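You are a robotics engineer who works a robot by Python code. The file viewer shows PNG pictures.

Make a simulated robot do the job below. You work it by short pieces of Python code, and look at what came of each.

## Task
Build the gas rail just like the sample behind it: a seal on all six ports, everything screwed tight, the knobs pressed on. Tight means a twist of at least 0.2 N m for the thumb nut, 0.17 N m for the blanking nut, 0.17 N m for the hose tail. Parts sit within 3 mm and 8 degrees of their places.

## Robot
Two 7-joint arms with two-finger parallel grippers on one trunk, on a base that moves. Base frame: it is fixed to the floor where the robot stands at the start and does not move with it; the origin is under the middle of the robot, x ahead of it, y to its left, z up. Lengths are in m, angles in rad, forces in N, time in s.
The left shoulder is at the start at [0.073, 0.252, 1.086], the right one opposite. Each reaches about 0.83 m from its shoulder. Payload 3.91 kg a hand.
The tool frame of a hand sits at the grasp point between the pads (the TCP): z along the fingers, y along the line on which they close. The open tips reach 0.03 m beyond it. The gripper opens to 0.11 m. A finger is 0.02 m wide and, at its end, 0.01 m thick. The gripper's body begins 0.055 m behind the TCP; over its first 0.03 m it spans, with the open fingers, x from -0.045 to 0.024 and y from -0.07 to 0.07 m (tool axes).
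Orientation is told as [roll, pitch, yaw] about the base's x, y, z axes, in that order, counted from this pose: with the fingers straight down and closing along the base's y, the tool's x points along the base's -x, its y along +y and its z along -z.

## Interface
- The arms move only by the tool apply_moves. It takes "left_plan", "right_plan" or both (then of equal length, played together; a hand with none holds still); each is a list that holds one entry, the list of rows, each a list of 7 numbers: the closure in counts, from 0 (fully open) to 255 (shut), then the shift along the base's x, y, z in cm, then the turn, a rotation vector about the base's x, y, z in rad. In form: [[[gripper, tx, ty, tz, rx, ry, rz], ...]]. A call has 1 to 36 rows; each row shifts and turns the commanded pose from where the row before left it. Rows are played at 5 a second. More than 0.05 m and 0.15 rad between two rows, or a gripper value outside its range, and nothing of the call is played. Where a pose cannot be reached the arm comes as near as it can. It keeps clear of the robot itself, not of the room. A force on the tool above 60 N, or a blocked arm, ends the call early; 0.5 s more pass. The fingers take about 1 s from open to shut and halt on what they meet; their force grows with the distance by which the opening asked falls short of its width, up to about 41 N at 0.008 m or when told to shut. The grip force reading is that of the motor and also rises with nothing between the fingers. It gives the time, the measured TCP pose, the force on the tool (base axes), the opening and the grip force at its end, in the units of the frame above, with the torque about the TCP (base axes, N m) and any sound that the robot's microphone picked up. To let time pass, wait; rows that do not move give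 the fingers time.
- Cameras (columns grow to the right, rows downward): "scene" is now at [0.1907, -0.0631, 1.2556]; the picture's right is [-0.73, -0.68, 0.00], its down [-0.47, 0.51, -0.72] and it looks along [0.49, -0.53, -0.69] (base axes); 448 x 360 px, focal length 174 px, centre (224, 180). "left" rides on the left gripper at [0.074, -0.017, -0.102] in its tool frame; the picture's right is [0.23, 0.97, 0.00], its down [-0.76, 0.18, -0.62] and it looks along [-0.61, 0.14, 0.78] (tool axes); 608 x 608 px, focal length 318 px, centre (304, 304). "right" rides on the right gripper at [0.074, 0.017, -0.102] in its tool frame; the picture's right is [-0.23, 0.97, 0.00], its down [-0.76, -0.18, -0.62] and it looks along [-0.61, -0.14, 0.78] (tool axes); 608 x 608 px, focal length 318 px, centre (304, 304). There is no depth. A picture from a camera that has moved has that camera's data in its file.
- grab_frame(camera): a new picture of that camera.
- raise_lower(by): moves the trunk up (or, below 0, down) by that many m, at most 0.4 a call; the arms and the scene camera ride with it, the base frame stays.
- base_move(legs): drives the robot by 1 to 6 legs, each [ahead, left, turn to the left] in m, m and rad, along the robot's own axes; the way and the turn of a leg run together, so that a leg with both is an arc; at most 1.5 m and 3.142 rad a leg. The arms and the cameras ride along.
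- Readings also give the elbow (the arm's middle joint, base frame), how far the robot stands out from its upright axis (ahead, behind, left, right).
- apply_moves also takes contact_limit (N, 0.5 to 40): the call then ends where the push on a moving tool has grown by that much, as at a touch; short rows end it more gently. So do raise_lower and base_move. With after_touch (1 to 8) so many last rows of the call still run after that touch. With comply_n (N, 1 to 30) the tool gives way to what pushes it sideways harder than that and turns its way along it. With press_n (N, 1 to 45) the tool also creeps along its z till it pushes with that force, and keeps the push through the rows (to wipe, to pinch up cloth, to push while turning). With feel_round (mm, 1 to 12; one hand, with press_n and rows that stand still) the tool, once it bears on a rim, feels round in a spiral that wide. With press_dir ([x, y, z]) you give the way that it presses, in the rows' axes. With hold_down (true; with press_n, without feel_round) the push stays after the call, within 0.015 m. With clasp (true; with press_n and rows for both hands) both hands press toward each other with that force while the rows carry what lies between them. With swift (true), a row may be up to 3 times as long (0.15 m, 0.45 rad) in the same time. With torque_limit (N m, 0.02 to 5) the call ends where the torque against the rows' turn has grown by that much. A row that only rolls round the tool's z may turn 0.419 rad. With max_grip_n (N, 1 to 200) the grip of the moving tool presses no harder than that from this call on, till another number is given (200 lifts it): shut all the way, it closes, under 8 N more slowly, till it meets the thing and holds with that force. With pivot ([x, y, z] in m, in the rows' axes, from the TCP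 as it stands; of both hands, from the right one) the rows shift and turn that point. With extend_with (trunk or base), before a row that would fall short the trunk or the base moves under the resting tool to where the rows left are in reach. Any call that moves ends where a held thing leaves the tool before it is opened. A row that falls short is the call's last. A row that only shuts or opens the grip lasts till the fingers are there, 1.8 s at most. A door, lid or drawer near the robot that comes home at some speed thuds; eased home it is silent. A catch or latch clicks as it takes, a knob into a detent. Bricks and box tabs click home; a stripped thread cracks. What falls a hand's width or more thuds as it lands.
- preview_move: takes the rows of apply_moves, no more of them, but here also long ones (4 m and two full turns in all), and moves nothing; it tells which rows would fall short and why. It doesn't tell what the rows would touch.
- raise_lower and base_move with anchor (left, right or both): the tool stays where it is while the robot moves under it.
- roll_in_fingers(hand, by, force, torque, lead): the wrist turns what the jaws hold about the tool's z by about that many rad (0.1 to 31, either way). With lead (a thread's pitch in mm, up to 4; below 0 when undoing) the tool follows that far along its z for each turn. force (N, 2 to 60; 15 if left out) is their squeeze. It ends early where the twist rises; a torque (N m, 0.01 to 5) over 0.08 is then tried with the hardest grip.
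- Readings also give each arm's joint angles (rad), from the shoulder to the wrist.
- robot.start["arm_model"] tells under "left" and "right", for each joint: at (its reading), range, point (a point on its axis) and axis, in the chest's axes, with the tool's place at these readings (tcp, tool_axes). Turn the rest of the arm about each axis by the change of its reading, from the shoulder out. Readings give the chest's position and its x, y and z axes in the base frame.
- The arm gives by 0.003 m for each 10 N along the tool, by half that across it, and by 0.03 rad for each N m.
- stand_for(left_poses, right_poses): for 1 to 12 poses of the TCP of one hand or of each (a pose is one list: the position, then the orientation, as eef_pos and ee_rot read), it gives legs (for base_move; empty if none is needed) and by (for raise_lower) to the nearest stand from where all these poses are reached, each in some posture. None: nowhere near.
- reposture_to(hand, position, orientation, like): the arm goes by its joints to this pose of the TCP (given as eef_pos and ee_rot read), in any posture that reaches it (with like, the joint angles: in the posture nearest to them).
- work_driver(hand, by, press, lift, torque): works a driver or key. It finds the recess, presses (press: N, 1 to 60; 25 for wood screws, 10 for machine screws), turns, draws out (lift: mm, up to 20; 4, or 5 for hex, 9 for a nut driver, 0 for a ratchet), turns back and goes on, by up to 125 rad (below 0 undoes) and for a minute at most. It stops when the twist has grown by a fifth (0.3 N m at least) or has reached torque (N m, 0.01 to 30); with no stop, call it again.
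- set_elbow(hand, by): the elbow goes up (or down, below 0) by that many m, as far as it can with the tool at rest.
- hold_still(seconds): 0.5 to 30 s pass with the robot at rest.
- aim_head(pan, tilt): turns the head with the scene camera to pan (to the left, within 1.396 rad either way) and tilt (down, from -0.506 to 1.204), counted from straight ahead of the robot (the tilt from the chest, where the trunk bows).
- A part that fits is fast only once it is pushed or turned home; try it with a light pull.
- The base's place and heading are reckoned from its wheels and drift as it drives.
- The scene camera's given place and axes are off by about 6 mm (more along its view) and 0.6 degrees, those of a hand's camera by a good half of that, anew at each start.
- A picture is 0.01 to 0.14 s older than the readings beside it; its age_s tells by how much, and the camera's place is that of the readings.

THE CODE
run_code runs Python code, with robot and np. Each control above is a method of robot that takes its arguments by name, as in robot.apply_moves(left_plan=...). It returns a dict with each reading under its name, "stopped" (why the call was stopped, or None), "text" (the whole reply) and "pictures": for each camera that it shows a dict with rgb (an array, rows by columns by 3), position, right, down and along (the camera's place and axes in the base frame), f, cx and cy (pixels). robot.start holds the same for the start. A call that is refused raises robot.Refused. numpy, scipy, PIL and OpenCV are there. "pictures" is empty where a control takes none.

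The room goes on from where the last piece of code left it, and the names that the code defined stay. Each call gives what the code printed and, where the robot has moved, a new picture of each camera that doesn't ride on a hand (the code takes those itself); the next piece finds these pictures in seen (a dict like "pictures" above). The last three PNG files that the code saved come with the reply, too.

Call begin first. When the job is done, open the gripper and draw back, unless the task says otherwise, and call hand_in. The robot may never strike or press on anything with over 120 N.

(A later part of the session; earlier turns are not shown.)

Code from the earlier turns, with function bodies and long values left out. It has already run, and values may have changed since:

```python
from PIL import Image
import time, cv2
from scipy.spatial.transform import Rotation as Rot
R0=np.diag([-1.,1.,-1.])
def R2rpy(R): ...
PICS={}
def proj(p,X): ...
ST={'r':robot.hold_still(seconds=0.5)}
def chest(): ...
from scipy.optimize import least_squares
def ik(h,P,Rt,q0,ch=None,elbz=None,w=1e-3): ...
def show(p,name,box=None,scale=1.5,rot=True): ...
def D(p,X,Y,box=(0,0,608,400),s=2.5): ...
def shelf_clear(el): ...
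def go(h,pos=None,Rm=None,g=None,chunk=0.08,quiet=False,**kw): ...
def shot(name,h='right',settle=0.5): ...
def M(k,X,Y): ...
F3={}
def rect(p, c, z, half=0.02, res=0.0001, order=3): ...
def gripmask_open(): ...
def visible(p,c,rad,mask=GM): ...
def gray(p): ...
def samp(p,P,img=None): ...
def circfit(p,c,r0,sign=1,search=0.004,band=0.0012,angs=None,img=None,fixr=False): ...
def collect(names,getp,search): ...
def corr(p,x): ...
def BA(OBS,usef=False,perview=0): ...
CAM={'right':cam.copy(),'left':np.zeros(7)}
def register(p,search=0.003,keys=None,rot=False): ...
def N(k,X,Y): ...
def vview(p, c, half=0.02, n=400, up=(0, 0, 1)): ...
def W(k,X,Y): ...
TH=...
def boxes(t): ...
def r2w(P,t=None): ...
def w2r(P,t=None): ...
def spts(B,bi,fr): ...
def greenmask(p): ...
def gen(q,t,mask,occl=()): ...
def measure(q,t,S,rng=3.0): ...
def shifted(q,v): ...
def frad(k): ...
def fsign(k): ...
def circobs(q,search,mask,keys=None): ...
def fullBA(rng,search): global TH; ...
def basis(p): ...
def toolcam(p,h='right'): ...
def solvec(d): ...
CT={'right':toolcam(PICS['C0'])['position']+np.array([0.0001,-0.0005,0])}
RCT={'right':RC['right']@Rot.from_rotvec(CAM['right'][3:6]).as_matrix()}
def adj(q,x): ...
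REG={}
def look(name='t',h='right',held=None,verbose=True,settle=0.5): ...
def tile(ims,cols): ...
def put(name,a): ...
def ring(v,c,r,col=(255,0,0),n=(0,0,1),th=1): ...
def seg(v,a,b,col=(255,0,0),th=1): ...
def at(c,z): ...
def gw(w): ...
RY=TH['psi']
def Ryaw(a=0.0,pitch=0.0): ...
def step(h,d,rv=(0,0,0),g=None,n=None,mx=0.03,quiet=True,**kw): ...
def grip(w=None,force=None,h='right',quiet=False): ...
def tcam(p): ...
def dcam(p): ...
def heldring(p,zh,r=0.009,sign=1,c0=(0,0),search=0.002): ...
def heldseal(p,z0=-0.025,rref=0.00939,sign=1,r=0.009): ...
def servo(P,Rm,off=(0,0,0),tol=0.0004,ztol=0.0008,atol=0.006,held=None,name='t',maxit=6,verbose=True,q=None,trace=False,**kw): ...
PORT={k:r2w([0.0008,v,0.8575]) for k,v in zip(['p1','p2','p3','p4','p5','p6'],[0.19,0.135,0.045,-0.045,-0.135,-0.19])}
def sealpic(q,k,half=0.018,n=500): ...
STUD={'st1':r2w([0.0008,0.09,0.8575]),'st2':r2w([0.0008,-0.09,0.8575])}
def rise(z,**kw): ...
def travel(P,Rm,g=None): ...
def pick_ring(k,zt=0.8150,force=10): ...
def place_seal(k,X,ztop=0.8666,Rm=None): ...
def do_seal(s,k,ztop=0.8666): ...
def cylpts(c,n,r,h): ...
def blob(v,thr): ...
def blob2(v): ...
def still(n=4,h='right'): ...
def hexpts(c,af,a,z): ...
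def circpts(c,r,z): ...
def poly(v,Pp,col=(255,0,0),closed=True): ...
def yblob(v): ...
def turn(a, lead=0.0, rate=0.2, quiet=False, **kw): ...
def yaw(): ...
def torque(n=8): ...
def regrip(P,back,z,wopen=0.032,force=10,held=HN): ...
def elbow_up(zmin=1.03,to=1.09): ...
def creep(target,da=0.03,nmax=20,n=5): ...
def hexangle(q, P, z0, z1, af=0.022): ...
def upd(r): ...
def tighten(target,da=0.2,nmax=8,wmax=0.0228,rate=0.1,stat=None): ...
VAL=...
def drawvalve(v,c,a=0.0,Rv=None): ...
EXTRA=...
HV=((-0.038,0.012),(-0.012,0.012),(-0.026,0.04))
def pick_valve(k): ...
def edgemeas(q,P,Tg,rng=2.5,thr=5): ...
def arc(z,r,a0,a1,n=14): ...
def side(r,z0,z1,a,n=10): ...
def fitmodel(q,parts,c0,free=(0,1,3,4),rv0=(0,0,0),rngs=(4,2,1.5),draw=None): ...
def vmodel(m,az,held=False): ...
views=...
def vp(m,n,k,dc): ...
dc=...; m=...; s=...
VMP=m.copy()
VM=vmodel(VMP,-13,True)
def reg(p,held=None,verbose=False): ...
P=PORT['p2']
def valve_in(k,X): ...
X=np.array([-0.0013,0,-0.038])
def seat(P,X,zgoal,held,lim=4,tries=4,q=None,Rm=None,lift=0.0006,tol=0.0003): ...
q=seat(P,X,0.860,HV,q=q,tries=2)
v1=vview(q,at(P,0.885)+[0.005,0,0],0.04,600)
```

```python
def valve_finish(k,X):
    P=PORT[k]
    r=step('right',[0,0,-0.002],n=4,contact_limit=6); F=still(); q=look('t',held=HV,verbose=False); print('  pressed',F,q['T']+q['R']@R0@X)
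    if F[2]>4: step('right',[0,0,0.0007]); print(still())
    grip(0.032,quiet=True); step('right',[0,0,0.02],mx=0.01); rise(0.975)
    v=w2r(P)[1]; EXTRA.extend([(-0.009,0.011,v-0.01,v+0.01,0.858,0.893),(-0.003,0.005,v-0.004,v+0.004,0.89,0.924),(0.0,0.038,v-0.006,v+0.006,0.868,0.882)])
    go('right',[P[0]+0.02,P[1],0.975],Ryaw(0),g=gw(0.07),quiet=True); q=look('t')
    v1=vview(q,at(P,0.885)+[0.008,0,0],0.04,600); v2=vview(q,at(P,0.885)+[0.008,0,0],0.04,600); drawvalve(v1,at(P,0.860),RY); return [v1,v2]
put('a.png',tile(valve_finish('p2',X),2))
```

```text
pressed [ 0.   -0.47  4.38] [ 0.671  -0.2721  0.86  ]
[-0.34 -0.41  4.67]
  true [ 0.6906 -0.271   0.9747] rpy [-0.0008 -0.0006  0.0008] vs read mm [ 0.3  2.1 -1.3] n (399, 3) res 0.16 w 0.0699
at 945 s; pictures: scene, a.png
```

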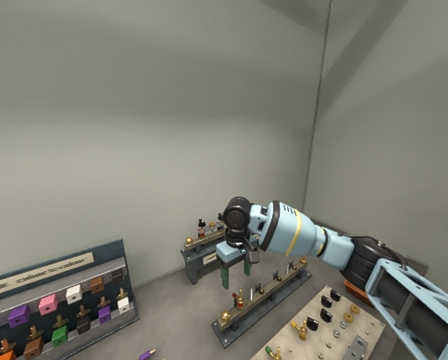

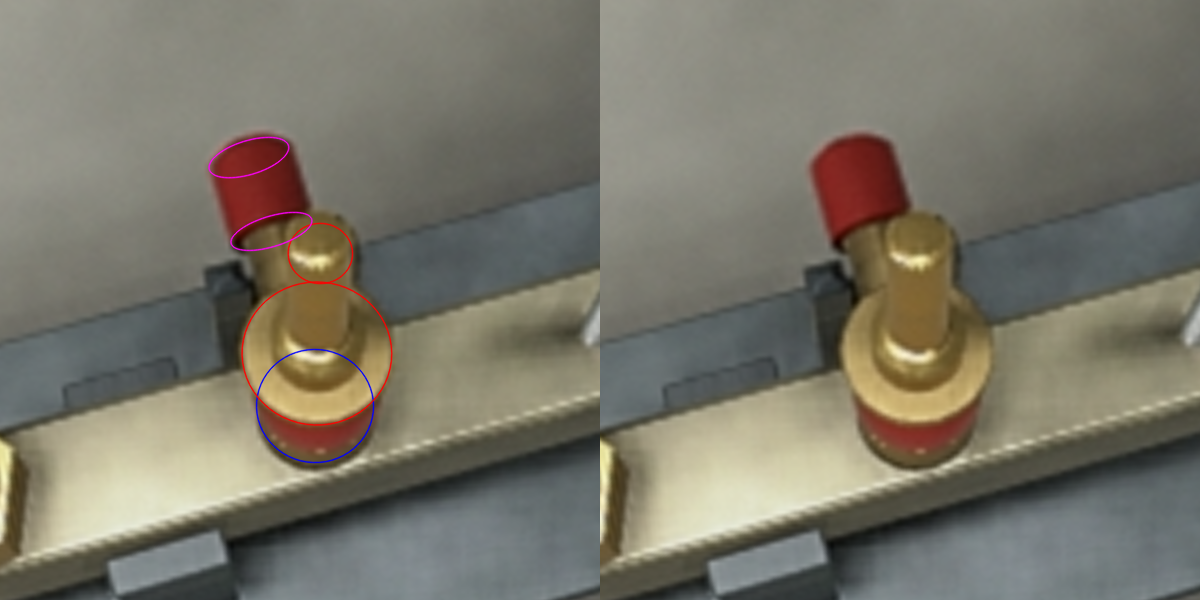

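```python
def held_valve(Xb):
    # x from the edge fit (bias taken from the red valve) averaged with the grasp registration
    x,res,ok=fitmodel(dcam(REG['h']),VM,Xb,free=(0,1,2,3,4)); x2,_,_=fitmodel(dcam(REG['g']),VM,Xb,free=(0,1,2,3,4))
    print('  fit h',np.round(x[:3]*1000,2),np.round(np.degrees(x[3:]),2),'g',np.round(x2[:3]*1000,2),np.round(np.degrees(x2[3:]),2))
    Xf=np.array([x2[0]+0.0009,0,x2[2]-0.0018]); Xa=(Xf+Xb)/2; print('  use',np.round(Xa*1000,2)); return Xa
def do_valve(name,k):
    Xb=pick_valve(name); X=held_valve(Xb); a=np.array(Image.open('a.png'))[:,:700]
    assert 0.018<ST['r']['right_grip_width']<0.020
    q=valve_in(k,X); P=PORT[k]
    if (q['T']+q['R']@R0@X)[2]>0.8608: q=seat(P,X,0.860,HV,q=q,tries=2)
    v1=vview(q,at(P,0.885)+[0.005,0,0],0.04,700); drawvalve(v1,at(P,0.860),RY); put('a.png',tile([a,v1],2))
    return X,q
X,q=do_valve('blue','p3')
```

```text
servo it 1 err mm [-0.35 -0.27 -0.16] rot [ 0.0012 -0.0017  0.001 ] T [ 0.5347 -0.2221  0.9082] n (128, 1) res 0.09 F [0.08, -0.07, -0.05] w 0.0304
  servo it 2 err mm [ 0.36 -0.21  0.27] rot [ 0.0029 -0.0035  0.0006] T [ 0.5339 -0.2222  0.8557] n (45, 0) res 0.10 F [0.06, -0.11, 0.26] w 0.0304
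  servo it 2 err mm [ 0.02 -0.08 -0.54] rot [ 0.0006 -0.0028  0.0009] T [ 0.5343 -0.2223  0.8471] n (39, 0) res 0.08 F [0.12, -0.53, -0.1] w 0.0304
t=957.5 pos=[0.5344, -0.2219, 0.8482] rot=[-0.002, 0.002, 0.0] F=[-0.12, 0.02, -0.17] M=[0.01, 0.01, -0.02] w=0.0189 gf=20.1 elb=[0.3702, -0.4855, 1.0483] | right joints allow a turn about the tool's z of: [1.92, -4.189]
  true [ 0.5343 -0.2223  0.8471] rpy [-0.0007  0.0029  0.0008] vs read mm [-0.1 -0.4 -1.1] n (41, 0) res 0.09 w 0.0189
  bottom in hand [  0.1475  -0.0498 -39.541 ]
t=959.1 pos=[0.5352, -0.2227, 0.8633] rot=[-0.004, 0.002, 0.0] F=[0.5, 0.7, -1.4] M=[-0.01, -0.05, -0.01] w=0.0189 gf=19.5 elb=[0.3737, -0.483, 1.055] | right joints allow a turn about the tool's z of: [1.92, -4.189]
  true [ 0.5334 -0.2238  0.8833] rpy [-0.0016  0.0031 -0.    ] vs read mm [-0.9  1.2  0.2] n (58, 1) res 0.09 w 0.0189
  fit h [ -0.19   0.39 -38.24] [0.22 0.06 0.  ] g [ -0.17   0.39 -38.31] [ 0.23 -0.    0.  ]
  use [  0.44   0.   -39.83]
  servo it 2 err mm [-0.26  0.85 -0.04] rot [ 0.002  -0.0013  0.    ] T [ 0.6716 -0.3629  0.9249] n (438, 2) res 0.11 F [-0.04, -0.1, -0.83] w 0.0189
  in hand [  0.36   0.22 -39.83] [0.39 0.99 0.  ] 0.28 1.0
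  servo it 2 err mm [ 0.13  0.28 -0.05] rot [ 0.0043 -0.0008 -0.0001] T [ 0.6712 -0.3622  0.9099] n (403, 2) res 0.14 F [-0.13, -0.18, -1.05] w 0.0189
t=972.3 pos=[0.6717, -0.3634, 0.8991] rot=[-0.004, 0.0, 0.001] F=[0.0, -0.3, 0.0] M=[0.02, -0.04, -0.02] w=0.0189 gf=20.4 elb=[0.3883, -0.4814, 1.0787] STOP:stopped in row 13 (right hand): the force on the tool changed by as much as was asked; the commanded pose now lies on the row's line, as far along as the tool got | right joints allow a turn about the tool's z of: [2.443, -3.491] | stopped in row 13 (right hand): the force on the tool changed by as much as was asked; the commanded pose now lies on the row's line, as far along as the tool got
  true [ 0.6718 -0.362   0.8999] rpy [-0.0026  0.0022  0.0018] vs read mm [0.1 1.4 0.8] n (372, 1) res 0.15 w 0.0189
[-0.39 -0.1   0.24] valve bottom [ 0.6722 -0.3621  0.8601]
at 974 s; pictures: scene, a.png
```

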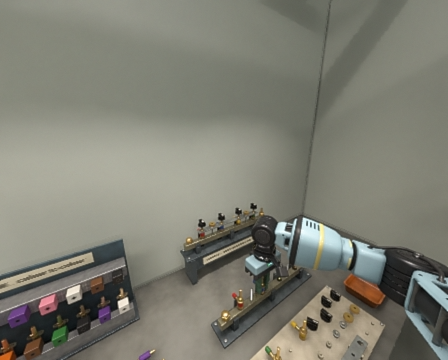

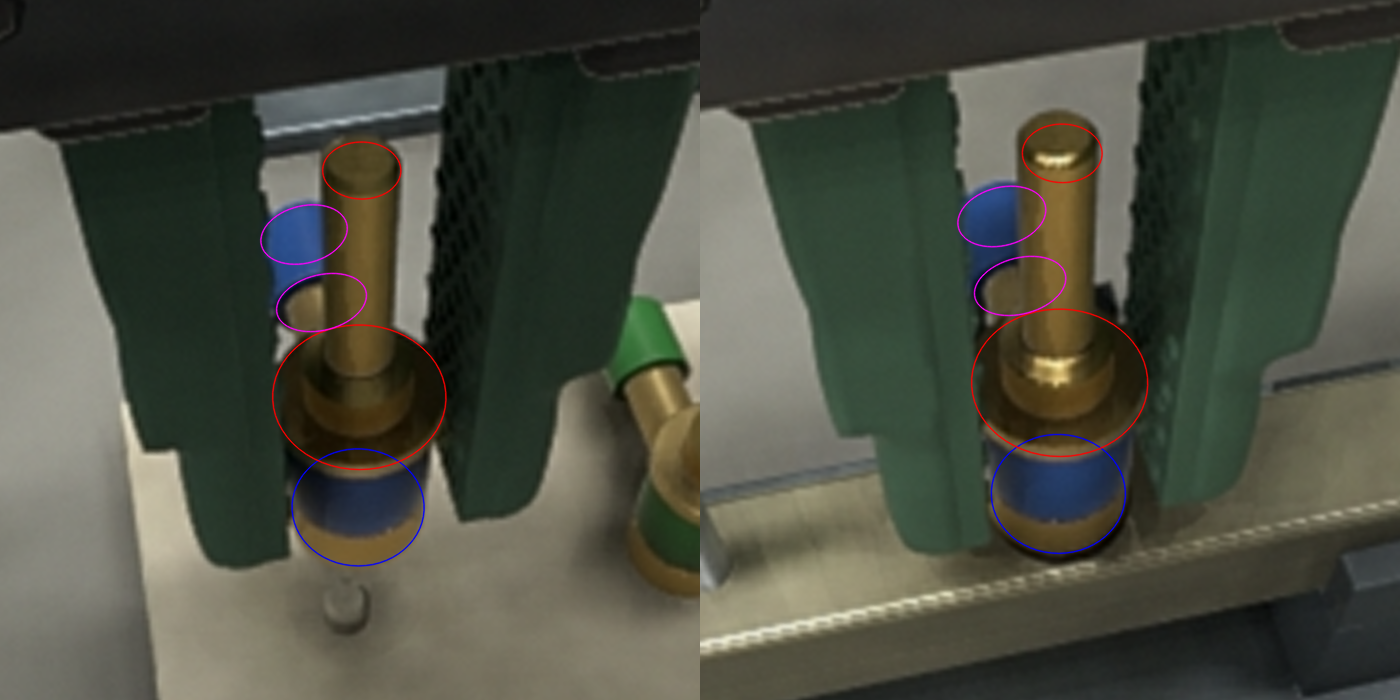

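```python
put('b.png',tile(valve_finish('p3',X),2))
X,q=do_valve('yellow','p4')
```

```text
pressed [-1.71  1.    2.62] [ 0.6722 -0.3621  0.8601]
  true [ 0.694  -0.3611  0.9745] rpy [-0.002   0.0014  0.0026] vs read mm [ 0.7  2.4 -0.2] n (507, 3) res 0.14 w 0.0698
  servo it 1 err mm [-0.78  0.01 -0.87] rot [-0.0044  0.001  -0.0008] T [ 0.5354 -0.3874  0.9089] n (184, 6) res 0.07 F [-0.16, -0.2, 0.04] w 0.0301
  servo it 3 err mm [-0.53 -0.69 -0.35] rot [ 0.0018 -0.0045 -0.0019] T [ 0.5351 -0.3867  0.8563] n (47, 2) res 0.05 F [0.07, 0.25, 0.14] w 0.0301
  servo it 6 err mm [ 0.21  0.45 -0.16] rot [-0.0031  0.0065  0.004 ] T [ 0.5344 -0.3878  0.8468] n (45, 2) res 0.05 F [-0.14, 0.29, 0.11] w 0.0301
t=998.8 pos=[0.5343, -0.3882, 0.8468] rot=[0.004, -0.007, -0.002] F=[0.06, -0.04, 0.1] M=[-0.03, -0.05, 0.0] w=0.0191 gf=20.2 elb=[0.2756, -0.5289, 1.1307] | right joints allow a turn about the tool's z of: [2.269, -3.491]
  true [ 0.5344 -0.3878  0.8468] rpy [ 0.003  -0.0067 -0.0022] vs read mm [0.1 0.4 0. ] n (43, 2) res 0.05 w 0.0191
  bottom in hand [ -0.0929   0.2575 -39.2247]
t=1000.5 pos=[0.5344, -0.3885, 0.8623] rot=[0.004, -0.007, -0.002] F=[0.5, -0.1, -0.8] M=[0.03, 0.0, 0.01] w=0.0191 gf=19.8 elb=[0.2698, -0.5288, 1.1327] | right joints allow a turn about the tool's z of: [2.269, -3.491]
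  true [ 0.5343 -0.3877  0.8828] rpy [ 0.0039 -0.0065 -0.0014] vs read mm [1.1 0.3 0.1] n (77, 3) res 0.09 w 0.0191
  fit h [  1.31  -0.21 -42.8 ] [1.   4.77 0.  ] g [  1.92  -0.49 -43.66] [0.71 4.06 0.  ]
  use [  1.37   0.   -42.34]
  servo it 1 err mm [ 0.1  -0.75 -0.  ] rot [-0.0004  0.0036  0.0032] T [ 0.6702 -0.4514  0.9273] n (358, 2) res 0.11 F [0.12, 0.35, -1.05] w 0.0191
  in hand [  1.2   -0.21 -42.34] [0.28 2.02 0.  ] 0.38 0.8405797101449275
  servo it 6 err mm [-0.07  0.19 -0.08] rot [ 0.0054 -0.0018 -0.0046] T [ 0.6706 -0.4521  0.9124] n (349, 2) res 0.17 F [0.44, 0.14, -0.25] w 0.0191
t=1016.9 pos=[0.6698, -0.4522, 0.8991] rot=[-0.008, 0.004, 0.005] F=[0.5, 0.4, -0.4] M=[0.03, -0.02, 0.01] w=0.0191 gf=20.3 elb=[0.3655, -0.4948, 1.0755] | right joints allow a turn about the tool's z of: [2.793, -3.142]
  true [ 0.6711 -0.4518  0.8998] rpy [-0.007   0.0032  0.0066] vs read mm [1.3 0.4 0.4] n (333, 2) res 0.15 w 0.0191
[ 0.23  0.34 -0.88] valve bottom [ 0.6724 -0.4521  0.8574]
at 1018 s; pictures: scene, b.png, a.png
```

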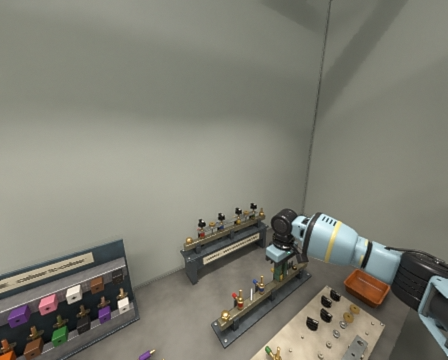

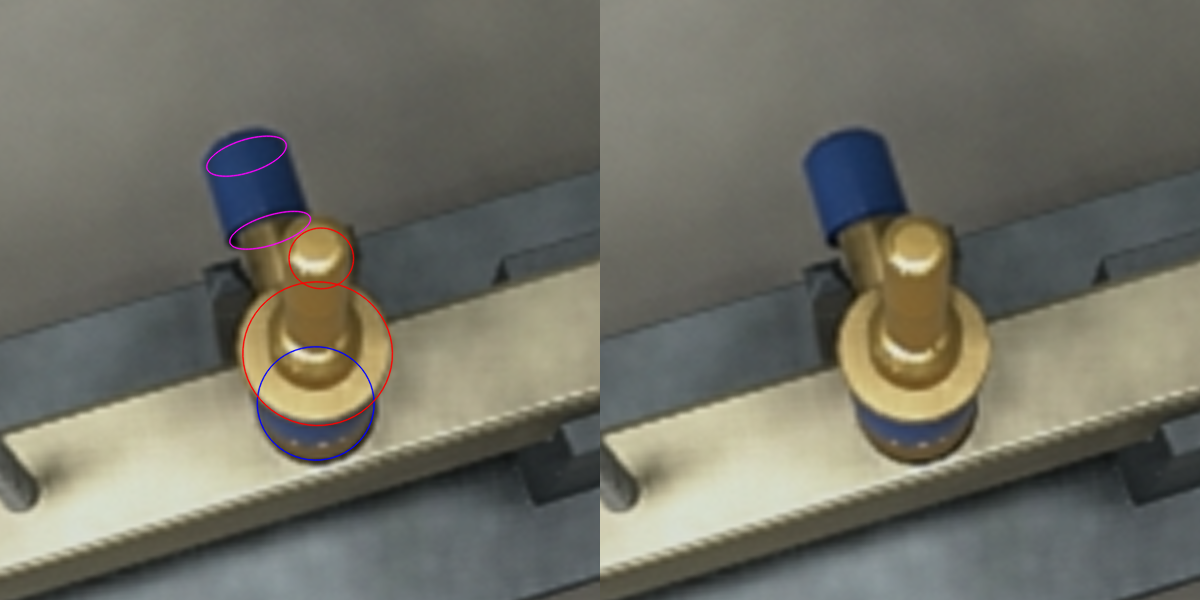

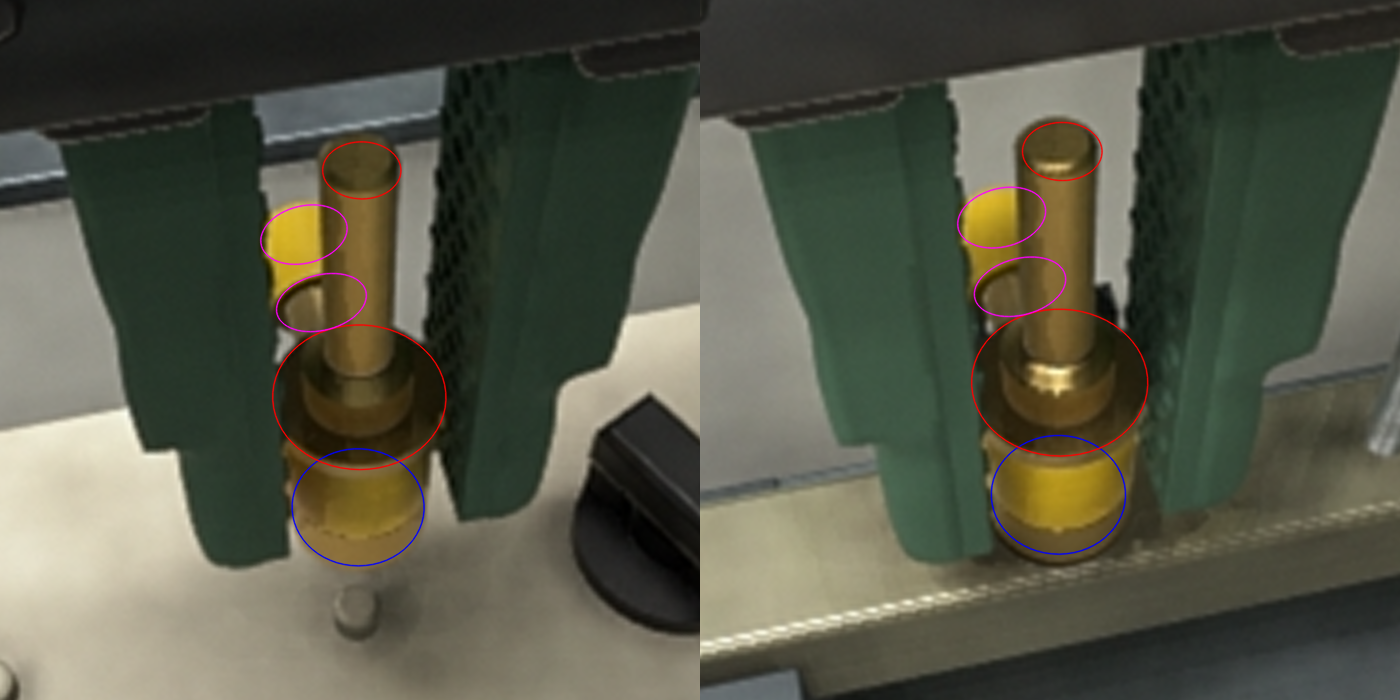

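```python
X=np.array([-0.0001,0,-0.0392])
step('right',[0.0004,0,-0.001]); print(still())
put('a.png',tile(valve_finish('p4',X),2))
```

```text
[-0.26 -0.36  1.82]
  pressed [-0.2  -0.55  4.28] [ 0.6709 -0.4521  0.8602]
[-0.04 -0.48  4.32]
  true [ 0.6928 -0.4508  0.9759] rpy [-0.0005 -0.0013  0.0065] vs read mm [ 0.5  1.5 -1. ] n (415, 3) res 0.14 w 0.0701
at 1027 s; pictures: scene, a.png
```

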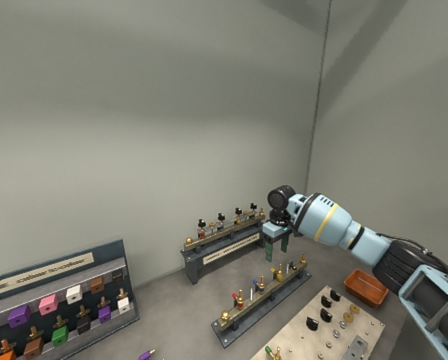

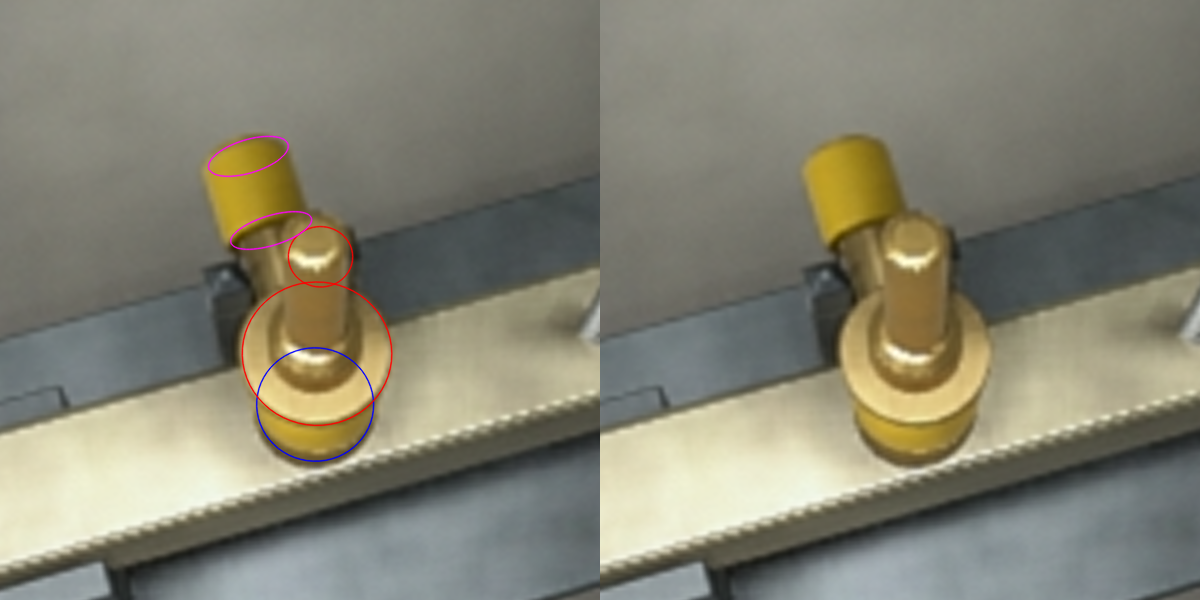

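```python
def held_valve(Xb):
    x2,_,_=fitmodel(dcam(REG['g']),VM,Xb,free=(0,1,3,4)); print('  fit g',np.round(x2[:3]*1000,2),np.round(np.degrees(x2[3:]),2)); return Xb
X,q=do_valve('green','p5')
```

```text
servo it 1 err mm [-0.06  0.26 -0.34] rot [-0.0019 -0.0007 -0.0035] T [ 0.5345 -0.2777  0.9083] n (141, 1) res 0.09 F [0.1, -0.11, 0.09] w 0.0302
  servo it 1 err mm [-0.67  0.69  0.24] rot [-0.0022 -0.001  -0.0047] T [ 0.5351 -0.2781  0.8558] n (68, 0) res 0.10 F [0.01, -0.42, 0.16] w 0.0302
  servo it 2 err mm [ 0.17  0.04 -0.53] rot [-0.0013 -0.001  -0.0035] T [ 0.5342 -0.2774  0.8471] n (63, 1) res 0.11 F [0.02, -0.02, -0.13] w 0.0302
t=1039.0 pos=[0.5342, -0.2785, 0.8468] rot=[0.002, 0.0, 0.005] F=[0.2, -0.2, 0.34] M=[0.0, 0.0, 0.0] w=0.0189 gf=19.6 elb=[0.3251, -0.5038, 1.0607] | right joints allow a turn about the tool's z of: [2.094, -3.84]
  true [ 0.5342 -0.2773  0.8465] rpy [0.0005 0.0007 0.0056] vs read mm [ 0.   1.2 -0.3] n (62, 0) res 0.09 w 0.0189
  bottom in hand [  0.2037  -0.0827 -38.8738]
t=1040.6 pos=[0.5356, -0.2773, 0.8623] rot=[0.002, 0.0, 0.003] F=[-0.1, -0.3, -1.0] M=[0.02, 0.05, 0.02] w=0.0189 gf=19.9 elb=[0.3279, -0.5085, 1.0667] | right joints allow a turn about the tool's z of: [2.094, -3.84]
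  true [ 0.5348 -0.2773  0.8825] rpy [0.0016 0.0004 0.0043] vs read mm [ 0.2  1.6 -0.8] n (88, 0) res 0.06 w 0.0189
  fit g [  0.1    0.1  -38.87] [0.02 0.57 0.  ]
  servo it 1 err mm [-0.05 -0.85  0.32] rot [0.0009 0.0025 0.0028] T [ 0.6718 -0.5412  0.9236] n (242, 2) res 0.12 F [0.14, 0.34, -0.88] w 0.0189
  in hand [ -0.     0.21 -38.87] [0.16 0.82 0.  ] 0.25 0.9710144927536232
  servo it 6 err mm [ 0.16  0.12 -0.03] rot [-0.      0.0024  0.0022] T [ 0.6716 -0.5422  0.9089] n (234, 2) res 0.16 F [-0.36, -0.03, -0.77] w 0.0189
t=1058.0 pos=[0.6699, -0.5442, 0.8993] rot=[0.0, 0.0, -0.001] F=[-0.2, -0.5, 0.7] M=[0.06, 0.01, -0.06] w=0.0189 gf=20.2 elb=[0.3636, -0.4963, 1.0793] STOP:stopped in row 14 (right hand): the force on the tool changed by as much as was asked; the commanded pose now lies on the row's line, as far along as the tool got | right joints allow a turn about the tool's z of: [3.142, -2.967] | stopped in row 14 (right hand): the force on the tool changed by as much as was asked; the commanded pose now lies on the row's line, as far along as the tool got
  true [ 0.6708 -0.5423  0.8994] rpy [-0.0011 -0.0018 -0.0012] vs read mm [0.9 2.  0.1] n (222, 2) res 0.17 w 0.0189
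[0.34 0.17 0.6 ] valve bottom [ 0.6711 -0.5424  0.8605]
at 1059 s; pictures: scene, a.png
```

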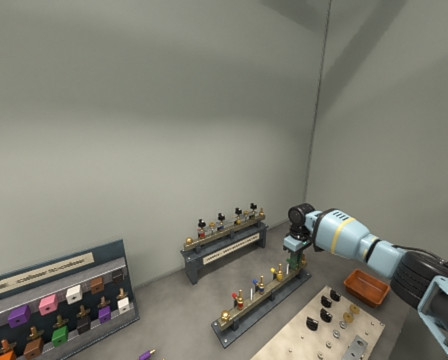

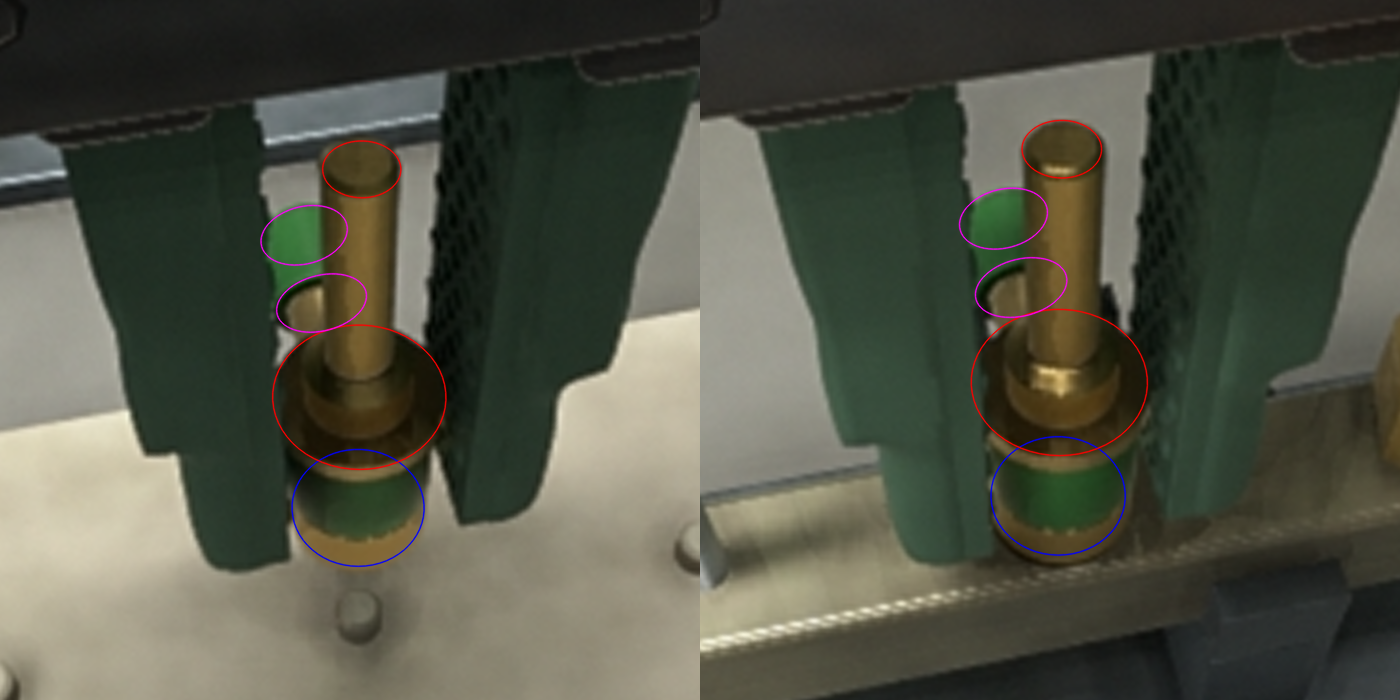

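```python
put('b.png',tile(valve_finish('p5',X),2))
ims=[]
for i,y in enumerate([-0.49,-0.32]):
    go('right',[0.62,y,0.98],Ryaw(0),g=gw(0.11),quiet=True,chunk=0.1)
    go('right',[0.60,y,0.94],Ryaw(0,-0.55),quiet=True,chunk=0.1); q=look('W%d'%i)
    for k in (['p5','p4'] if i==0 else ['p3','p2']):
        v=vview(q,at(PORT[k],0.89),0.042,480); drawvalve(v,at(PORT[k],0.860),RY); ims.append(v)
    go('right',[0.60,y,0.98],Ryaw(0),quiet=True,chunk=0.1)
put('a.png',tile(ims[::-1],4))
```

```text
pressed [ 0.19 -0.2   2.5 ] [ 0.6711 -0.5424  0.8605]
  true [ 0.6935 -0.5399  0.9751] rpy [0.0048 0.0041 0.0076] vs read mm [1.6 0.5 0.4] n (316, 1) res 0.15 w 0.07
  true [ 0.6021 -0.4874  0.9388] rpy [ 0.0007 -0.5482  0.0021] vs read mm [-0.1  1.2 -0.8] n (315, 1) res 0.19 w 0.1101
  true [ 0.6001 -0.319   0.9401] rpy [ 0.0009 -0.541   0.0079] vs read mm [-0.   1.7 -0.2] n (347, 1) res 0.18 w 0.1101
at 1078 s; pictures: scene, b.png, a.png
```

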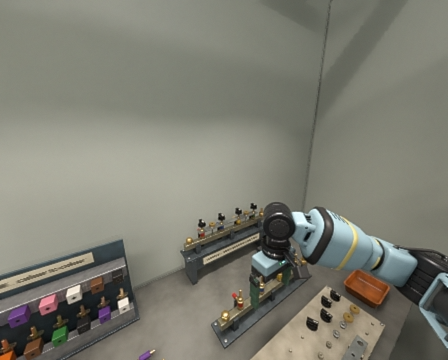

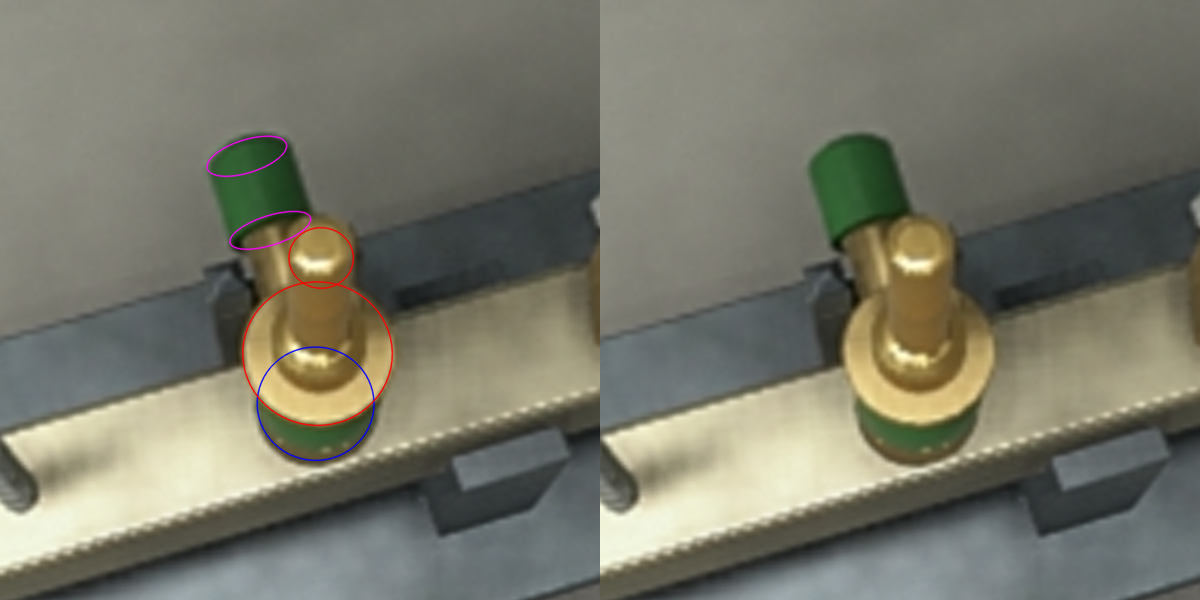

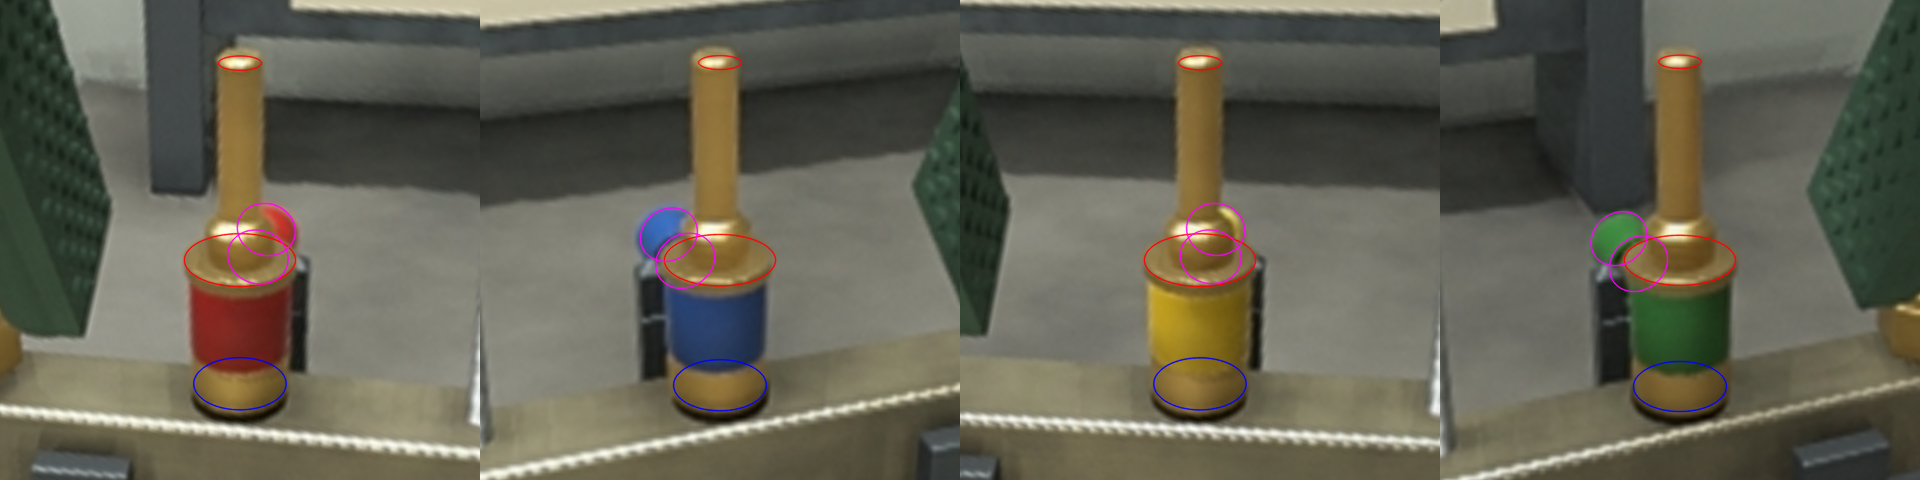

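```python
Rb=Ryaw(np.pi/2)
BC=np.mean([F3[k] for k in ['h1','h2','h3','h4','h5','h6']],0); print(BC)
go('right',[0.52,-0.36,0.96],Rb,g=gw(0.036),quiet=True,chunk=0.1)
go('right',at(BC,0.91),Rb,quiet=True,chunk=0.05)
q=servo(at(BC,0.88),Rb,tol=0.001,ztol=0.002)
for k in ['h2','h3','h4','h5']:
    if visible(q,F3[k],0.008,greenmask(q)): print(k,F3[k],circfit(q,F3[k],frad(k),1,0.002))
show(q,'a.png',(0,0,608,400),2); print(ST['r']['right_elbow'],ST['r']['right_joint angles'])
```

```text
[ 0.4346 -0.3575  0.8232]
  servo it 4 err mm [ 0.03 -0.87 -0.37] rot [ 0.0047 -0.0021 -0.0014] T [ 0.4345 -0.3566  0.8804] n (74, 2) res 0.10 F [0.1, 0.22, -0.13] w 0.0355
h3 [ 0.4345 -0.3125  0.8232] (array([ 0.4346, -0.3124,  0.8232]), np.float64(0.006941660028989838), 5.2508207640016014e-05, 1.0)
h4 [ 0.4347 -0.4024  0.8232] (array([ 0.4346, -0.4024,  0.8232]), np.float64(0.007160300075639932), 4.886378939269629e-05, 1.0)
[0.211, -0.526, 1.2021] [1.096, 1.812, -1.11, 2.477, 1.332, -1.152, -0.812]
at 1090 s; pictures: scene, a.png
```

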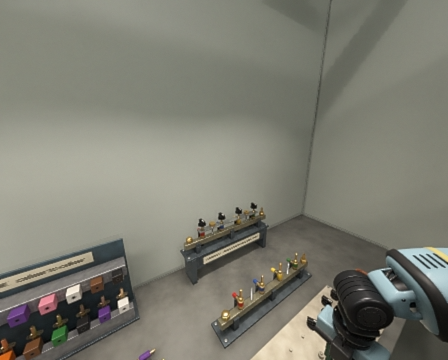

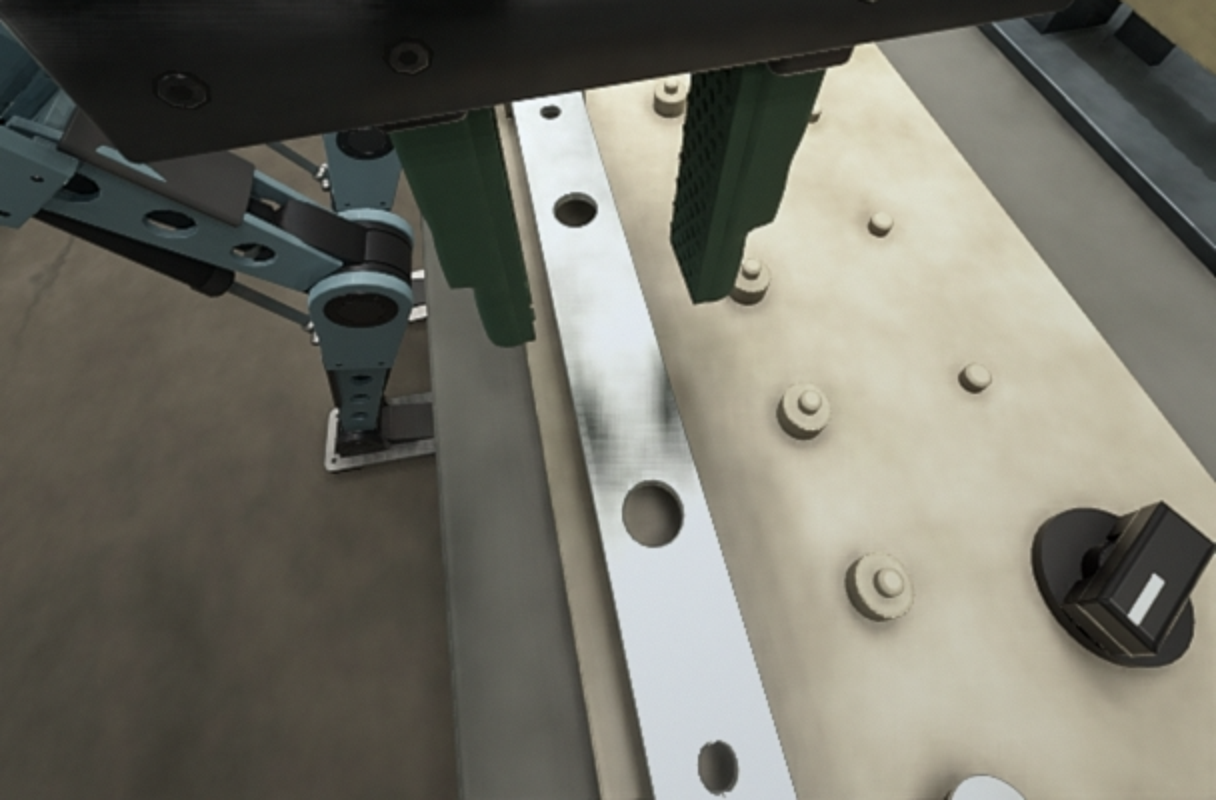

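```python
q=servo(at(BC,0.858),Rb,tol=0.0008,ztol=0.002,q=q,contact_limit=4)
q=servo(at(BC,0.8478),Rb,tol=0.0004,ztol=0.0007,atol=0.005,q=q,contact_limit=4)
grip(None,35)
q=look('g'); HB={k:R0@(q['R'].T@(F3[k]-q['T'])) for k in ['h1','h2','h3','h4','h5','h6']}
for k in HB: print(k,np.round(HB[k]*1000,2)); F3.pop(k)
r=step('right',[0,0,0.012],mx=0.002,quiet=False); print(still())
r=step('right',[0,0,0.02],mx=0.005); print(torque(5))
HBAR=((-0.152,0.09),(-0.0145,0.0145),(0.022,0.028))
q=look('h',held=HBAR)
for n in ['g','h']:
    d=dcam(REG[n])
    for k in ['h3','h4']: print(n,k,circfit(d,HB[k],0.007,1,0.002))
show(q,'a.png',(0,0,608,400),2)
```

```text
servo it 3 err mm [-0.71  0.6   0.03] rot [ 0.0036  0.0005 -0.0033] T [ 0.4353 -0.3581  0.858 ] n (55, 2) res 0.12 F [-0.19, -0.23, -0.03] w 0.0355
  servo it 6 err mm [-0.39 -0.17 -0.15] rot [-0.0034 -0.0038  0.0035] T [ 0.4349 -0.3573  0.8479] n (43, 1) res 0.11 F [-0.33, -0.18, 0.12] w 0.0355
t=1101.6 pos=[0.4357, -0.3576, 0.848] rot=[0.008, 0.003, 1.567] F=[-0.16, 0.05, 0.06] M=[-0.17, -0.04, -0.02] w=0.0254 gf=31.8 elb=[0.2267, -0.528, 1.1843] | right joints allow a turn about the tool's z of: [3.665, -2.269]
  true [ 0.435  -0.3569  0.8474] rpy [0.0057 0.0024 1.5673] vs read mm [-0.7  0.7 -0.6] n (41, 1) res 0.08 w 0.0254
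h1 [134.32   1.04 -24.02]
h2 [ 89.34   0.75 -23.94]
h3 [ 44.46   0.53 -24.11]
h4 [-45.47  -0.   -24.37]
h5 [-90.45  -0.23 -24.46]
h6 [-135.41   -0.44  -24.85]
t=1103.5 pos=[0.435, -0.3564, 0.8582] rot=[0.008, 0.002, 1.567] F=[0.0, -1.1, -2.3] M=[-0.03, -0.01, 0.01] w=0.0254 gf=31.9 elb=[0.2241, -0.5284, 1.1913] | right joints allow a turn about the tool's z of: [3.665, -2.269]
[-0.21 -0.12 -2.36]
(array([-0.01 ,  0.006,  0.014]), array([ 0.1 ,  0.04, -1.84]))
  true [ 0.435  -0.3564  0.8781] rpy [0.008  0.004  1.5685] vs read mm [-0.4 -1.   0.7] n (67, 0) res 0.12 w 0.0254
g h3 (array([ 0.0443,  0.0004, -0.0241]), np.float64(0.00692353518564039), 5.0241358932583656e-05, 1.0)
g h4 (array([-0.0454,  0.    , -0.0244]), np.float64(0.007182150640814798), 5.330845131400804e-05, 1.0)
h h3 (array([ 0.0441,  0.0003, -0.0241]), np.float64(0.007048558070021924), 9.997270179056645e-05, 1.0)
h h4 (array([-0.0455, -0.    , -0.0244]), np.float64(0.007226823095101244), 4.869542680529474e-05, 1.0)
at 1108 s; pictures: scene, a.png
```

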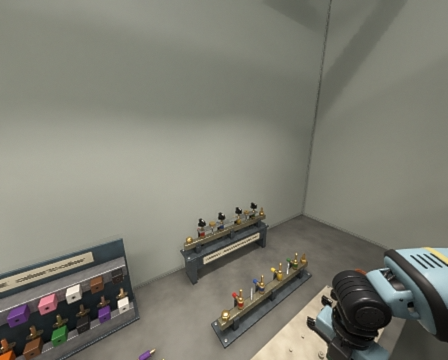

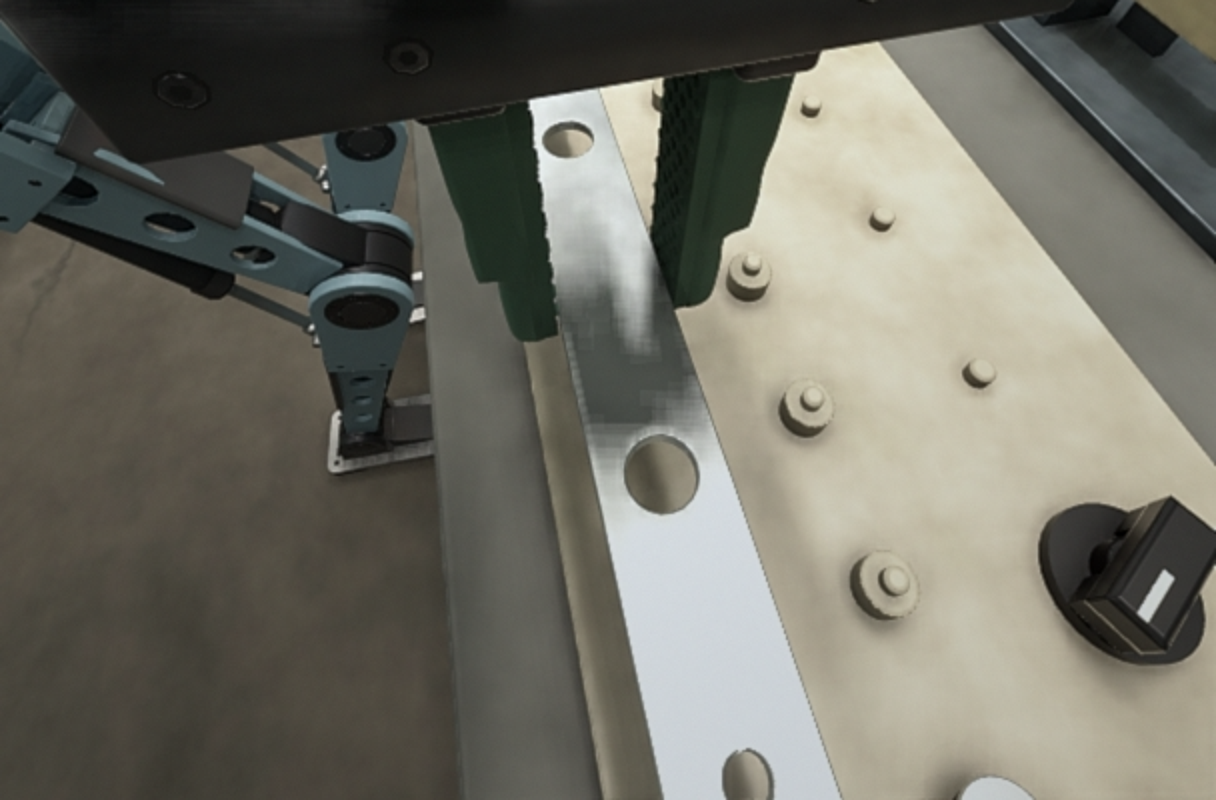

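```python
XB=np.array([-0.00065,0.00015,-0.0243])
Rbar=Rb@R0@Rot.from_euler('xyz',[0,0.003,-0.004]).as_matrix()@R0
print(R2rpy(Rbar))
RCN=r2w([0.0008,0,0.888])
step('right',[0,0,0.085],mx=0.02)
go('right',at(RCN,0.972),Rbar,quiet=True,chunk=0.08,step=0.02)
q=servo(at(RCN,0.945),Rbar,off=R0@XB,held=HBAR,tol=0.0008,ztol=0.002,trace=True)
def barholes(q,z=-0.0243):
    d=dcam(q); return [circfit(d,[XB[0]+s,0,z],0.007,0,0.0015) for s in (0.045,-0.045)]
print(barholes(q))
q=servo(at(RCN,0.934),Rbar,off=R0@XB,held=HBAR,q=q,tol=0.0006,ztol=0.002,trace=True,contact_limit=3)
def barpic(q,name='a.png'):
    v=dict(q); v['rgb']=cv2.resize(q['rgb'],None,fx=3,fy=3,interpolation=cv2.INTER_CUBIC); v['f']=q['f']*3; v['cx']=v['cy']=912
    for k in ['p2','p3','p4','p5']: ring(v,at(PORT[k],0.9235)+[0.001,0,0],0.0035)
    for k in STUD: ring(v,at(STUD[k],0.9015),0.002,(0,0,255))
    put(name,np.ascontiguousarray(v['rgb'][:1200][::-1,::-1]))
barpic(q)
```

```text
[0.     0.003  1.5686]
     [-0.35 -0.01 -3.96] [-0.0066  0.0009  0.002 ]
     [ 0.02  0.8  -0.56] [-0.0063  0.0002  0.0023]
     [ 0.33 -1.08 -0.34] [ 0.0077  0.0027 -0.0073]
     [-0.09  0.48  0.02] [-0.0009 -0.0041  0.0018]
  servo it 3 err mm [-0.09  0.48  0.02] rot [-0.0009 -0.0041  0.0018] T [ 0.6721 -0.4069  0.9693] n (102, 0) res 0.19 F [0.36, -0.29, -2.31] w 0.0254
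[(array([ 0.0443,  0.0004, -0.0243]), np.float64(0.006910982789663149), 9.266575525967687e-05, 1.0), (array([-0.0454,  0.    , -0.0243]), np.float64(0.007131934545220189), 7.398257293782153e-05, 1.0)]
     [ -0.09   0.48 -10.98] [-0.0009 -0.0041  0.0018]
     [0.41 0.4  0.08] [ 0.0023 -0.0034  0.0036]
  servo it 1 err mm [0.41 0.4  0.08] rot [ 0.0023 -0.0034  0.0036] T [ 0.6716 -0.4067  0.9582] n (99, 0) res 0.26 F [0.16, -0.39, -2.15] w 0.0254
at 1119 s; pictures: scene, a.png
```

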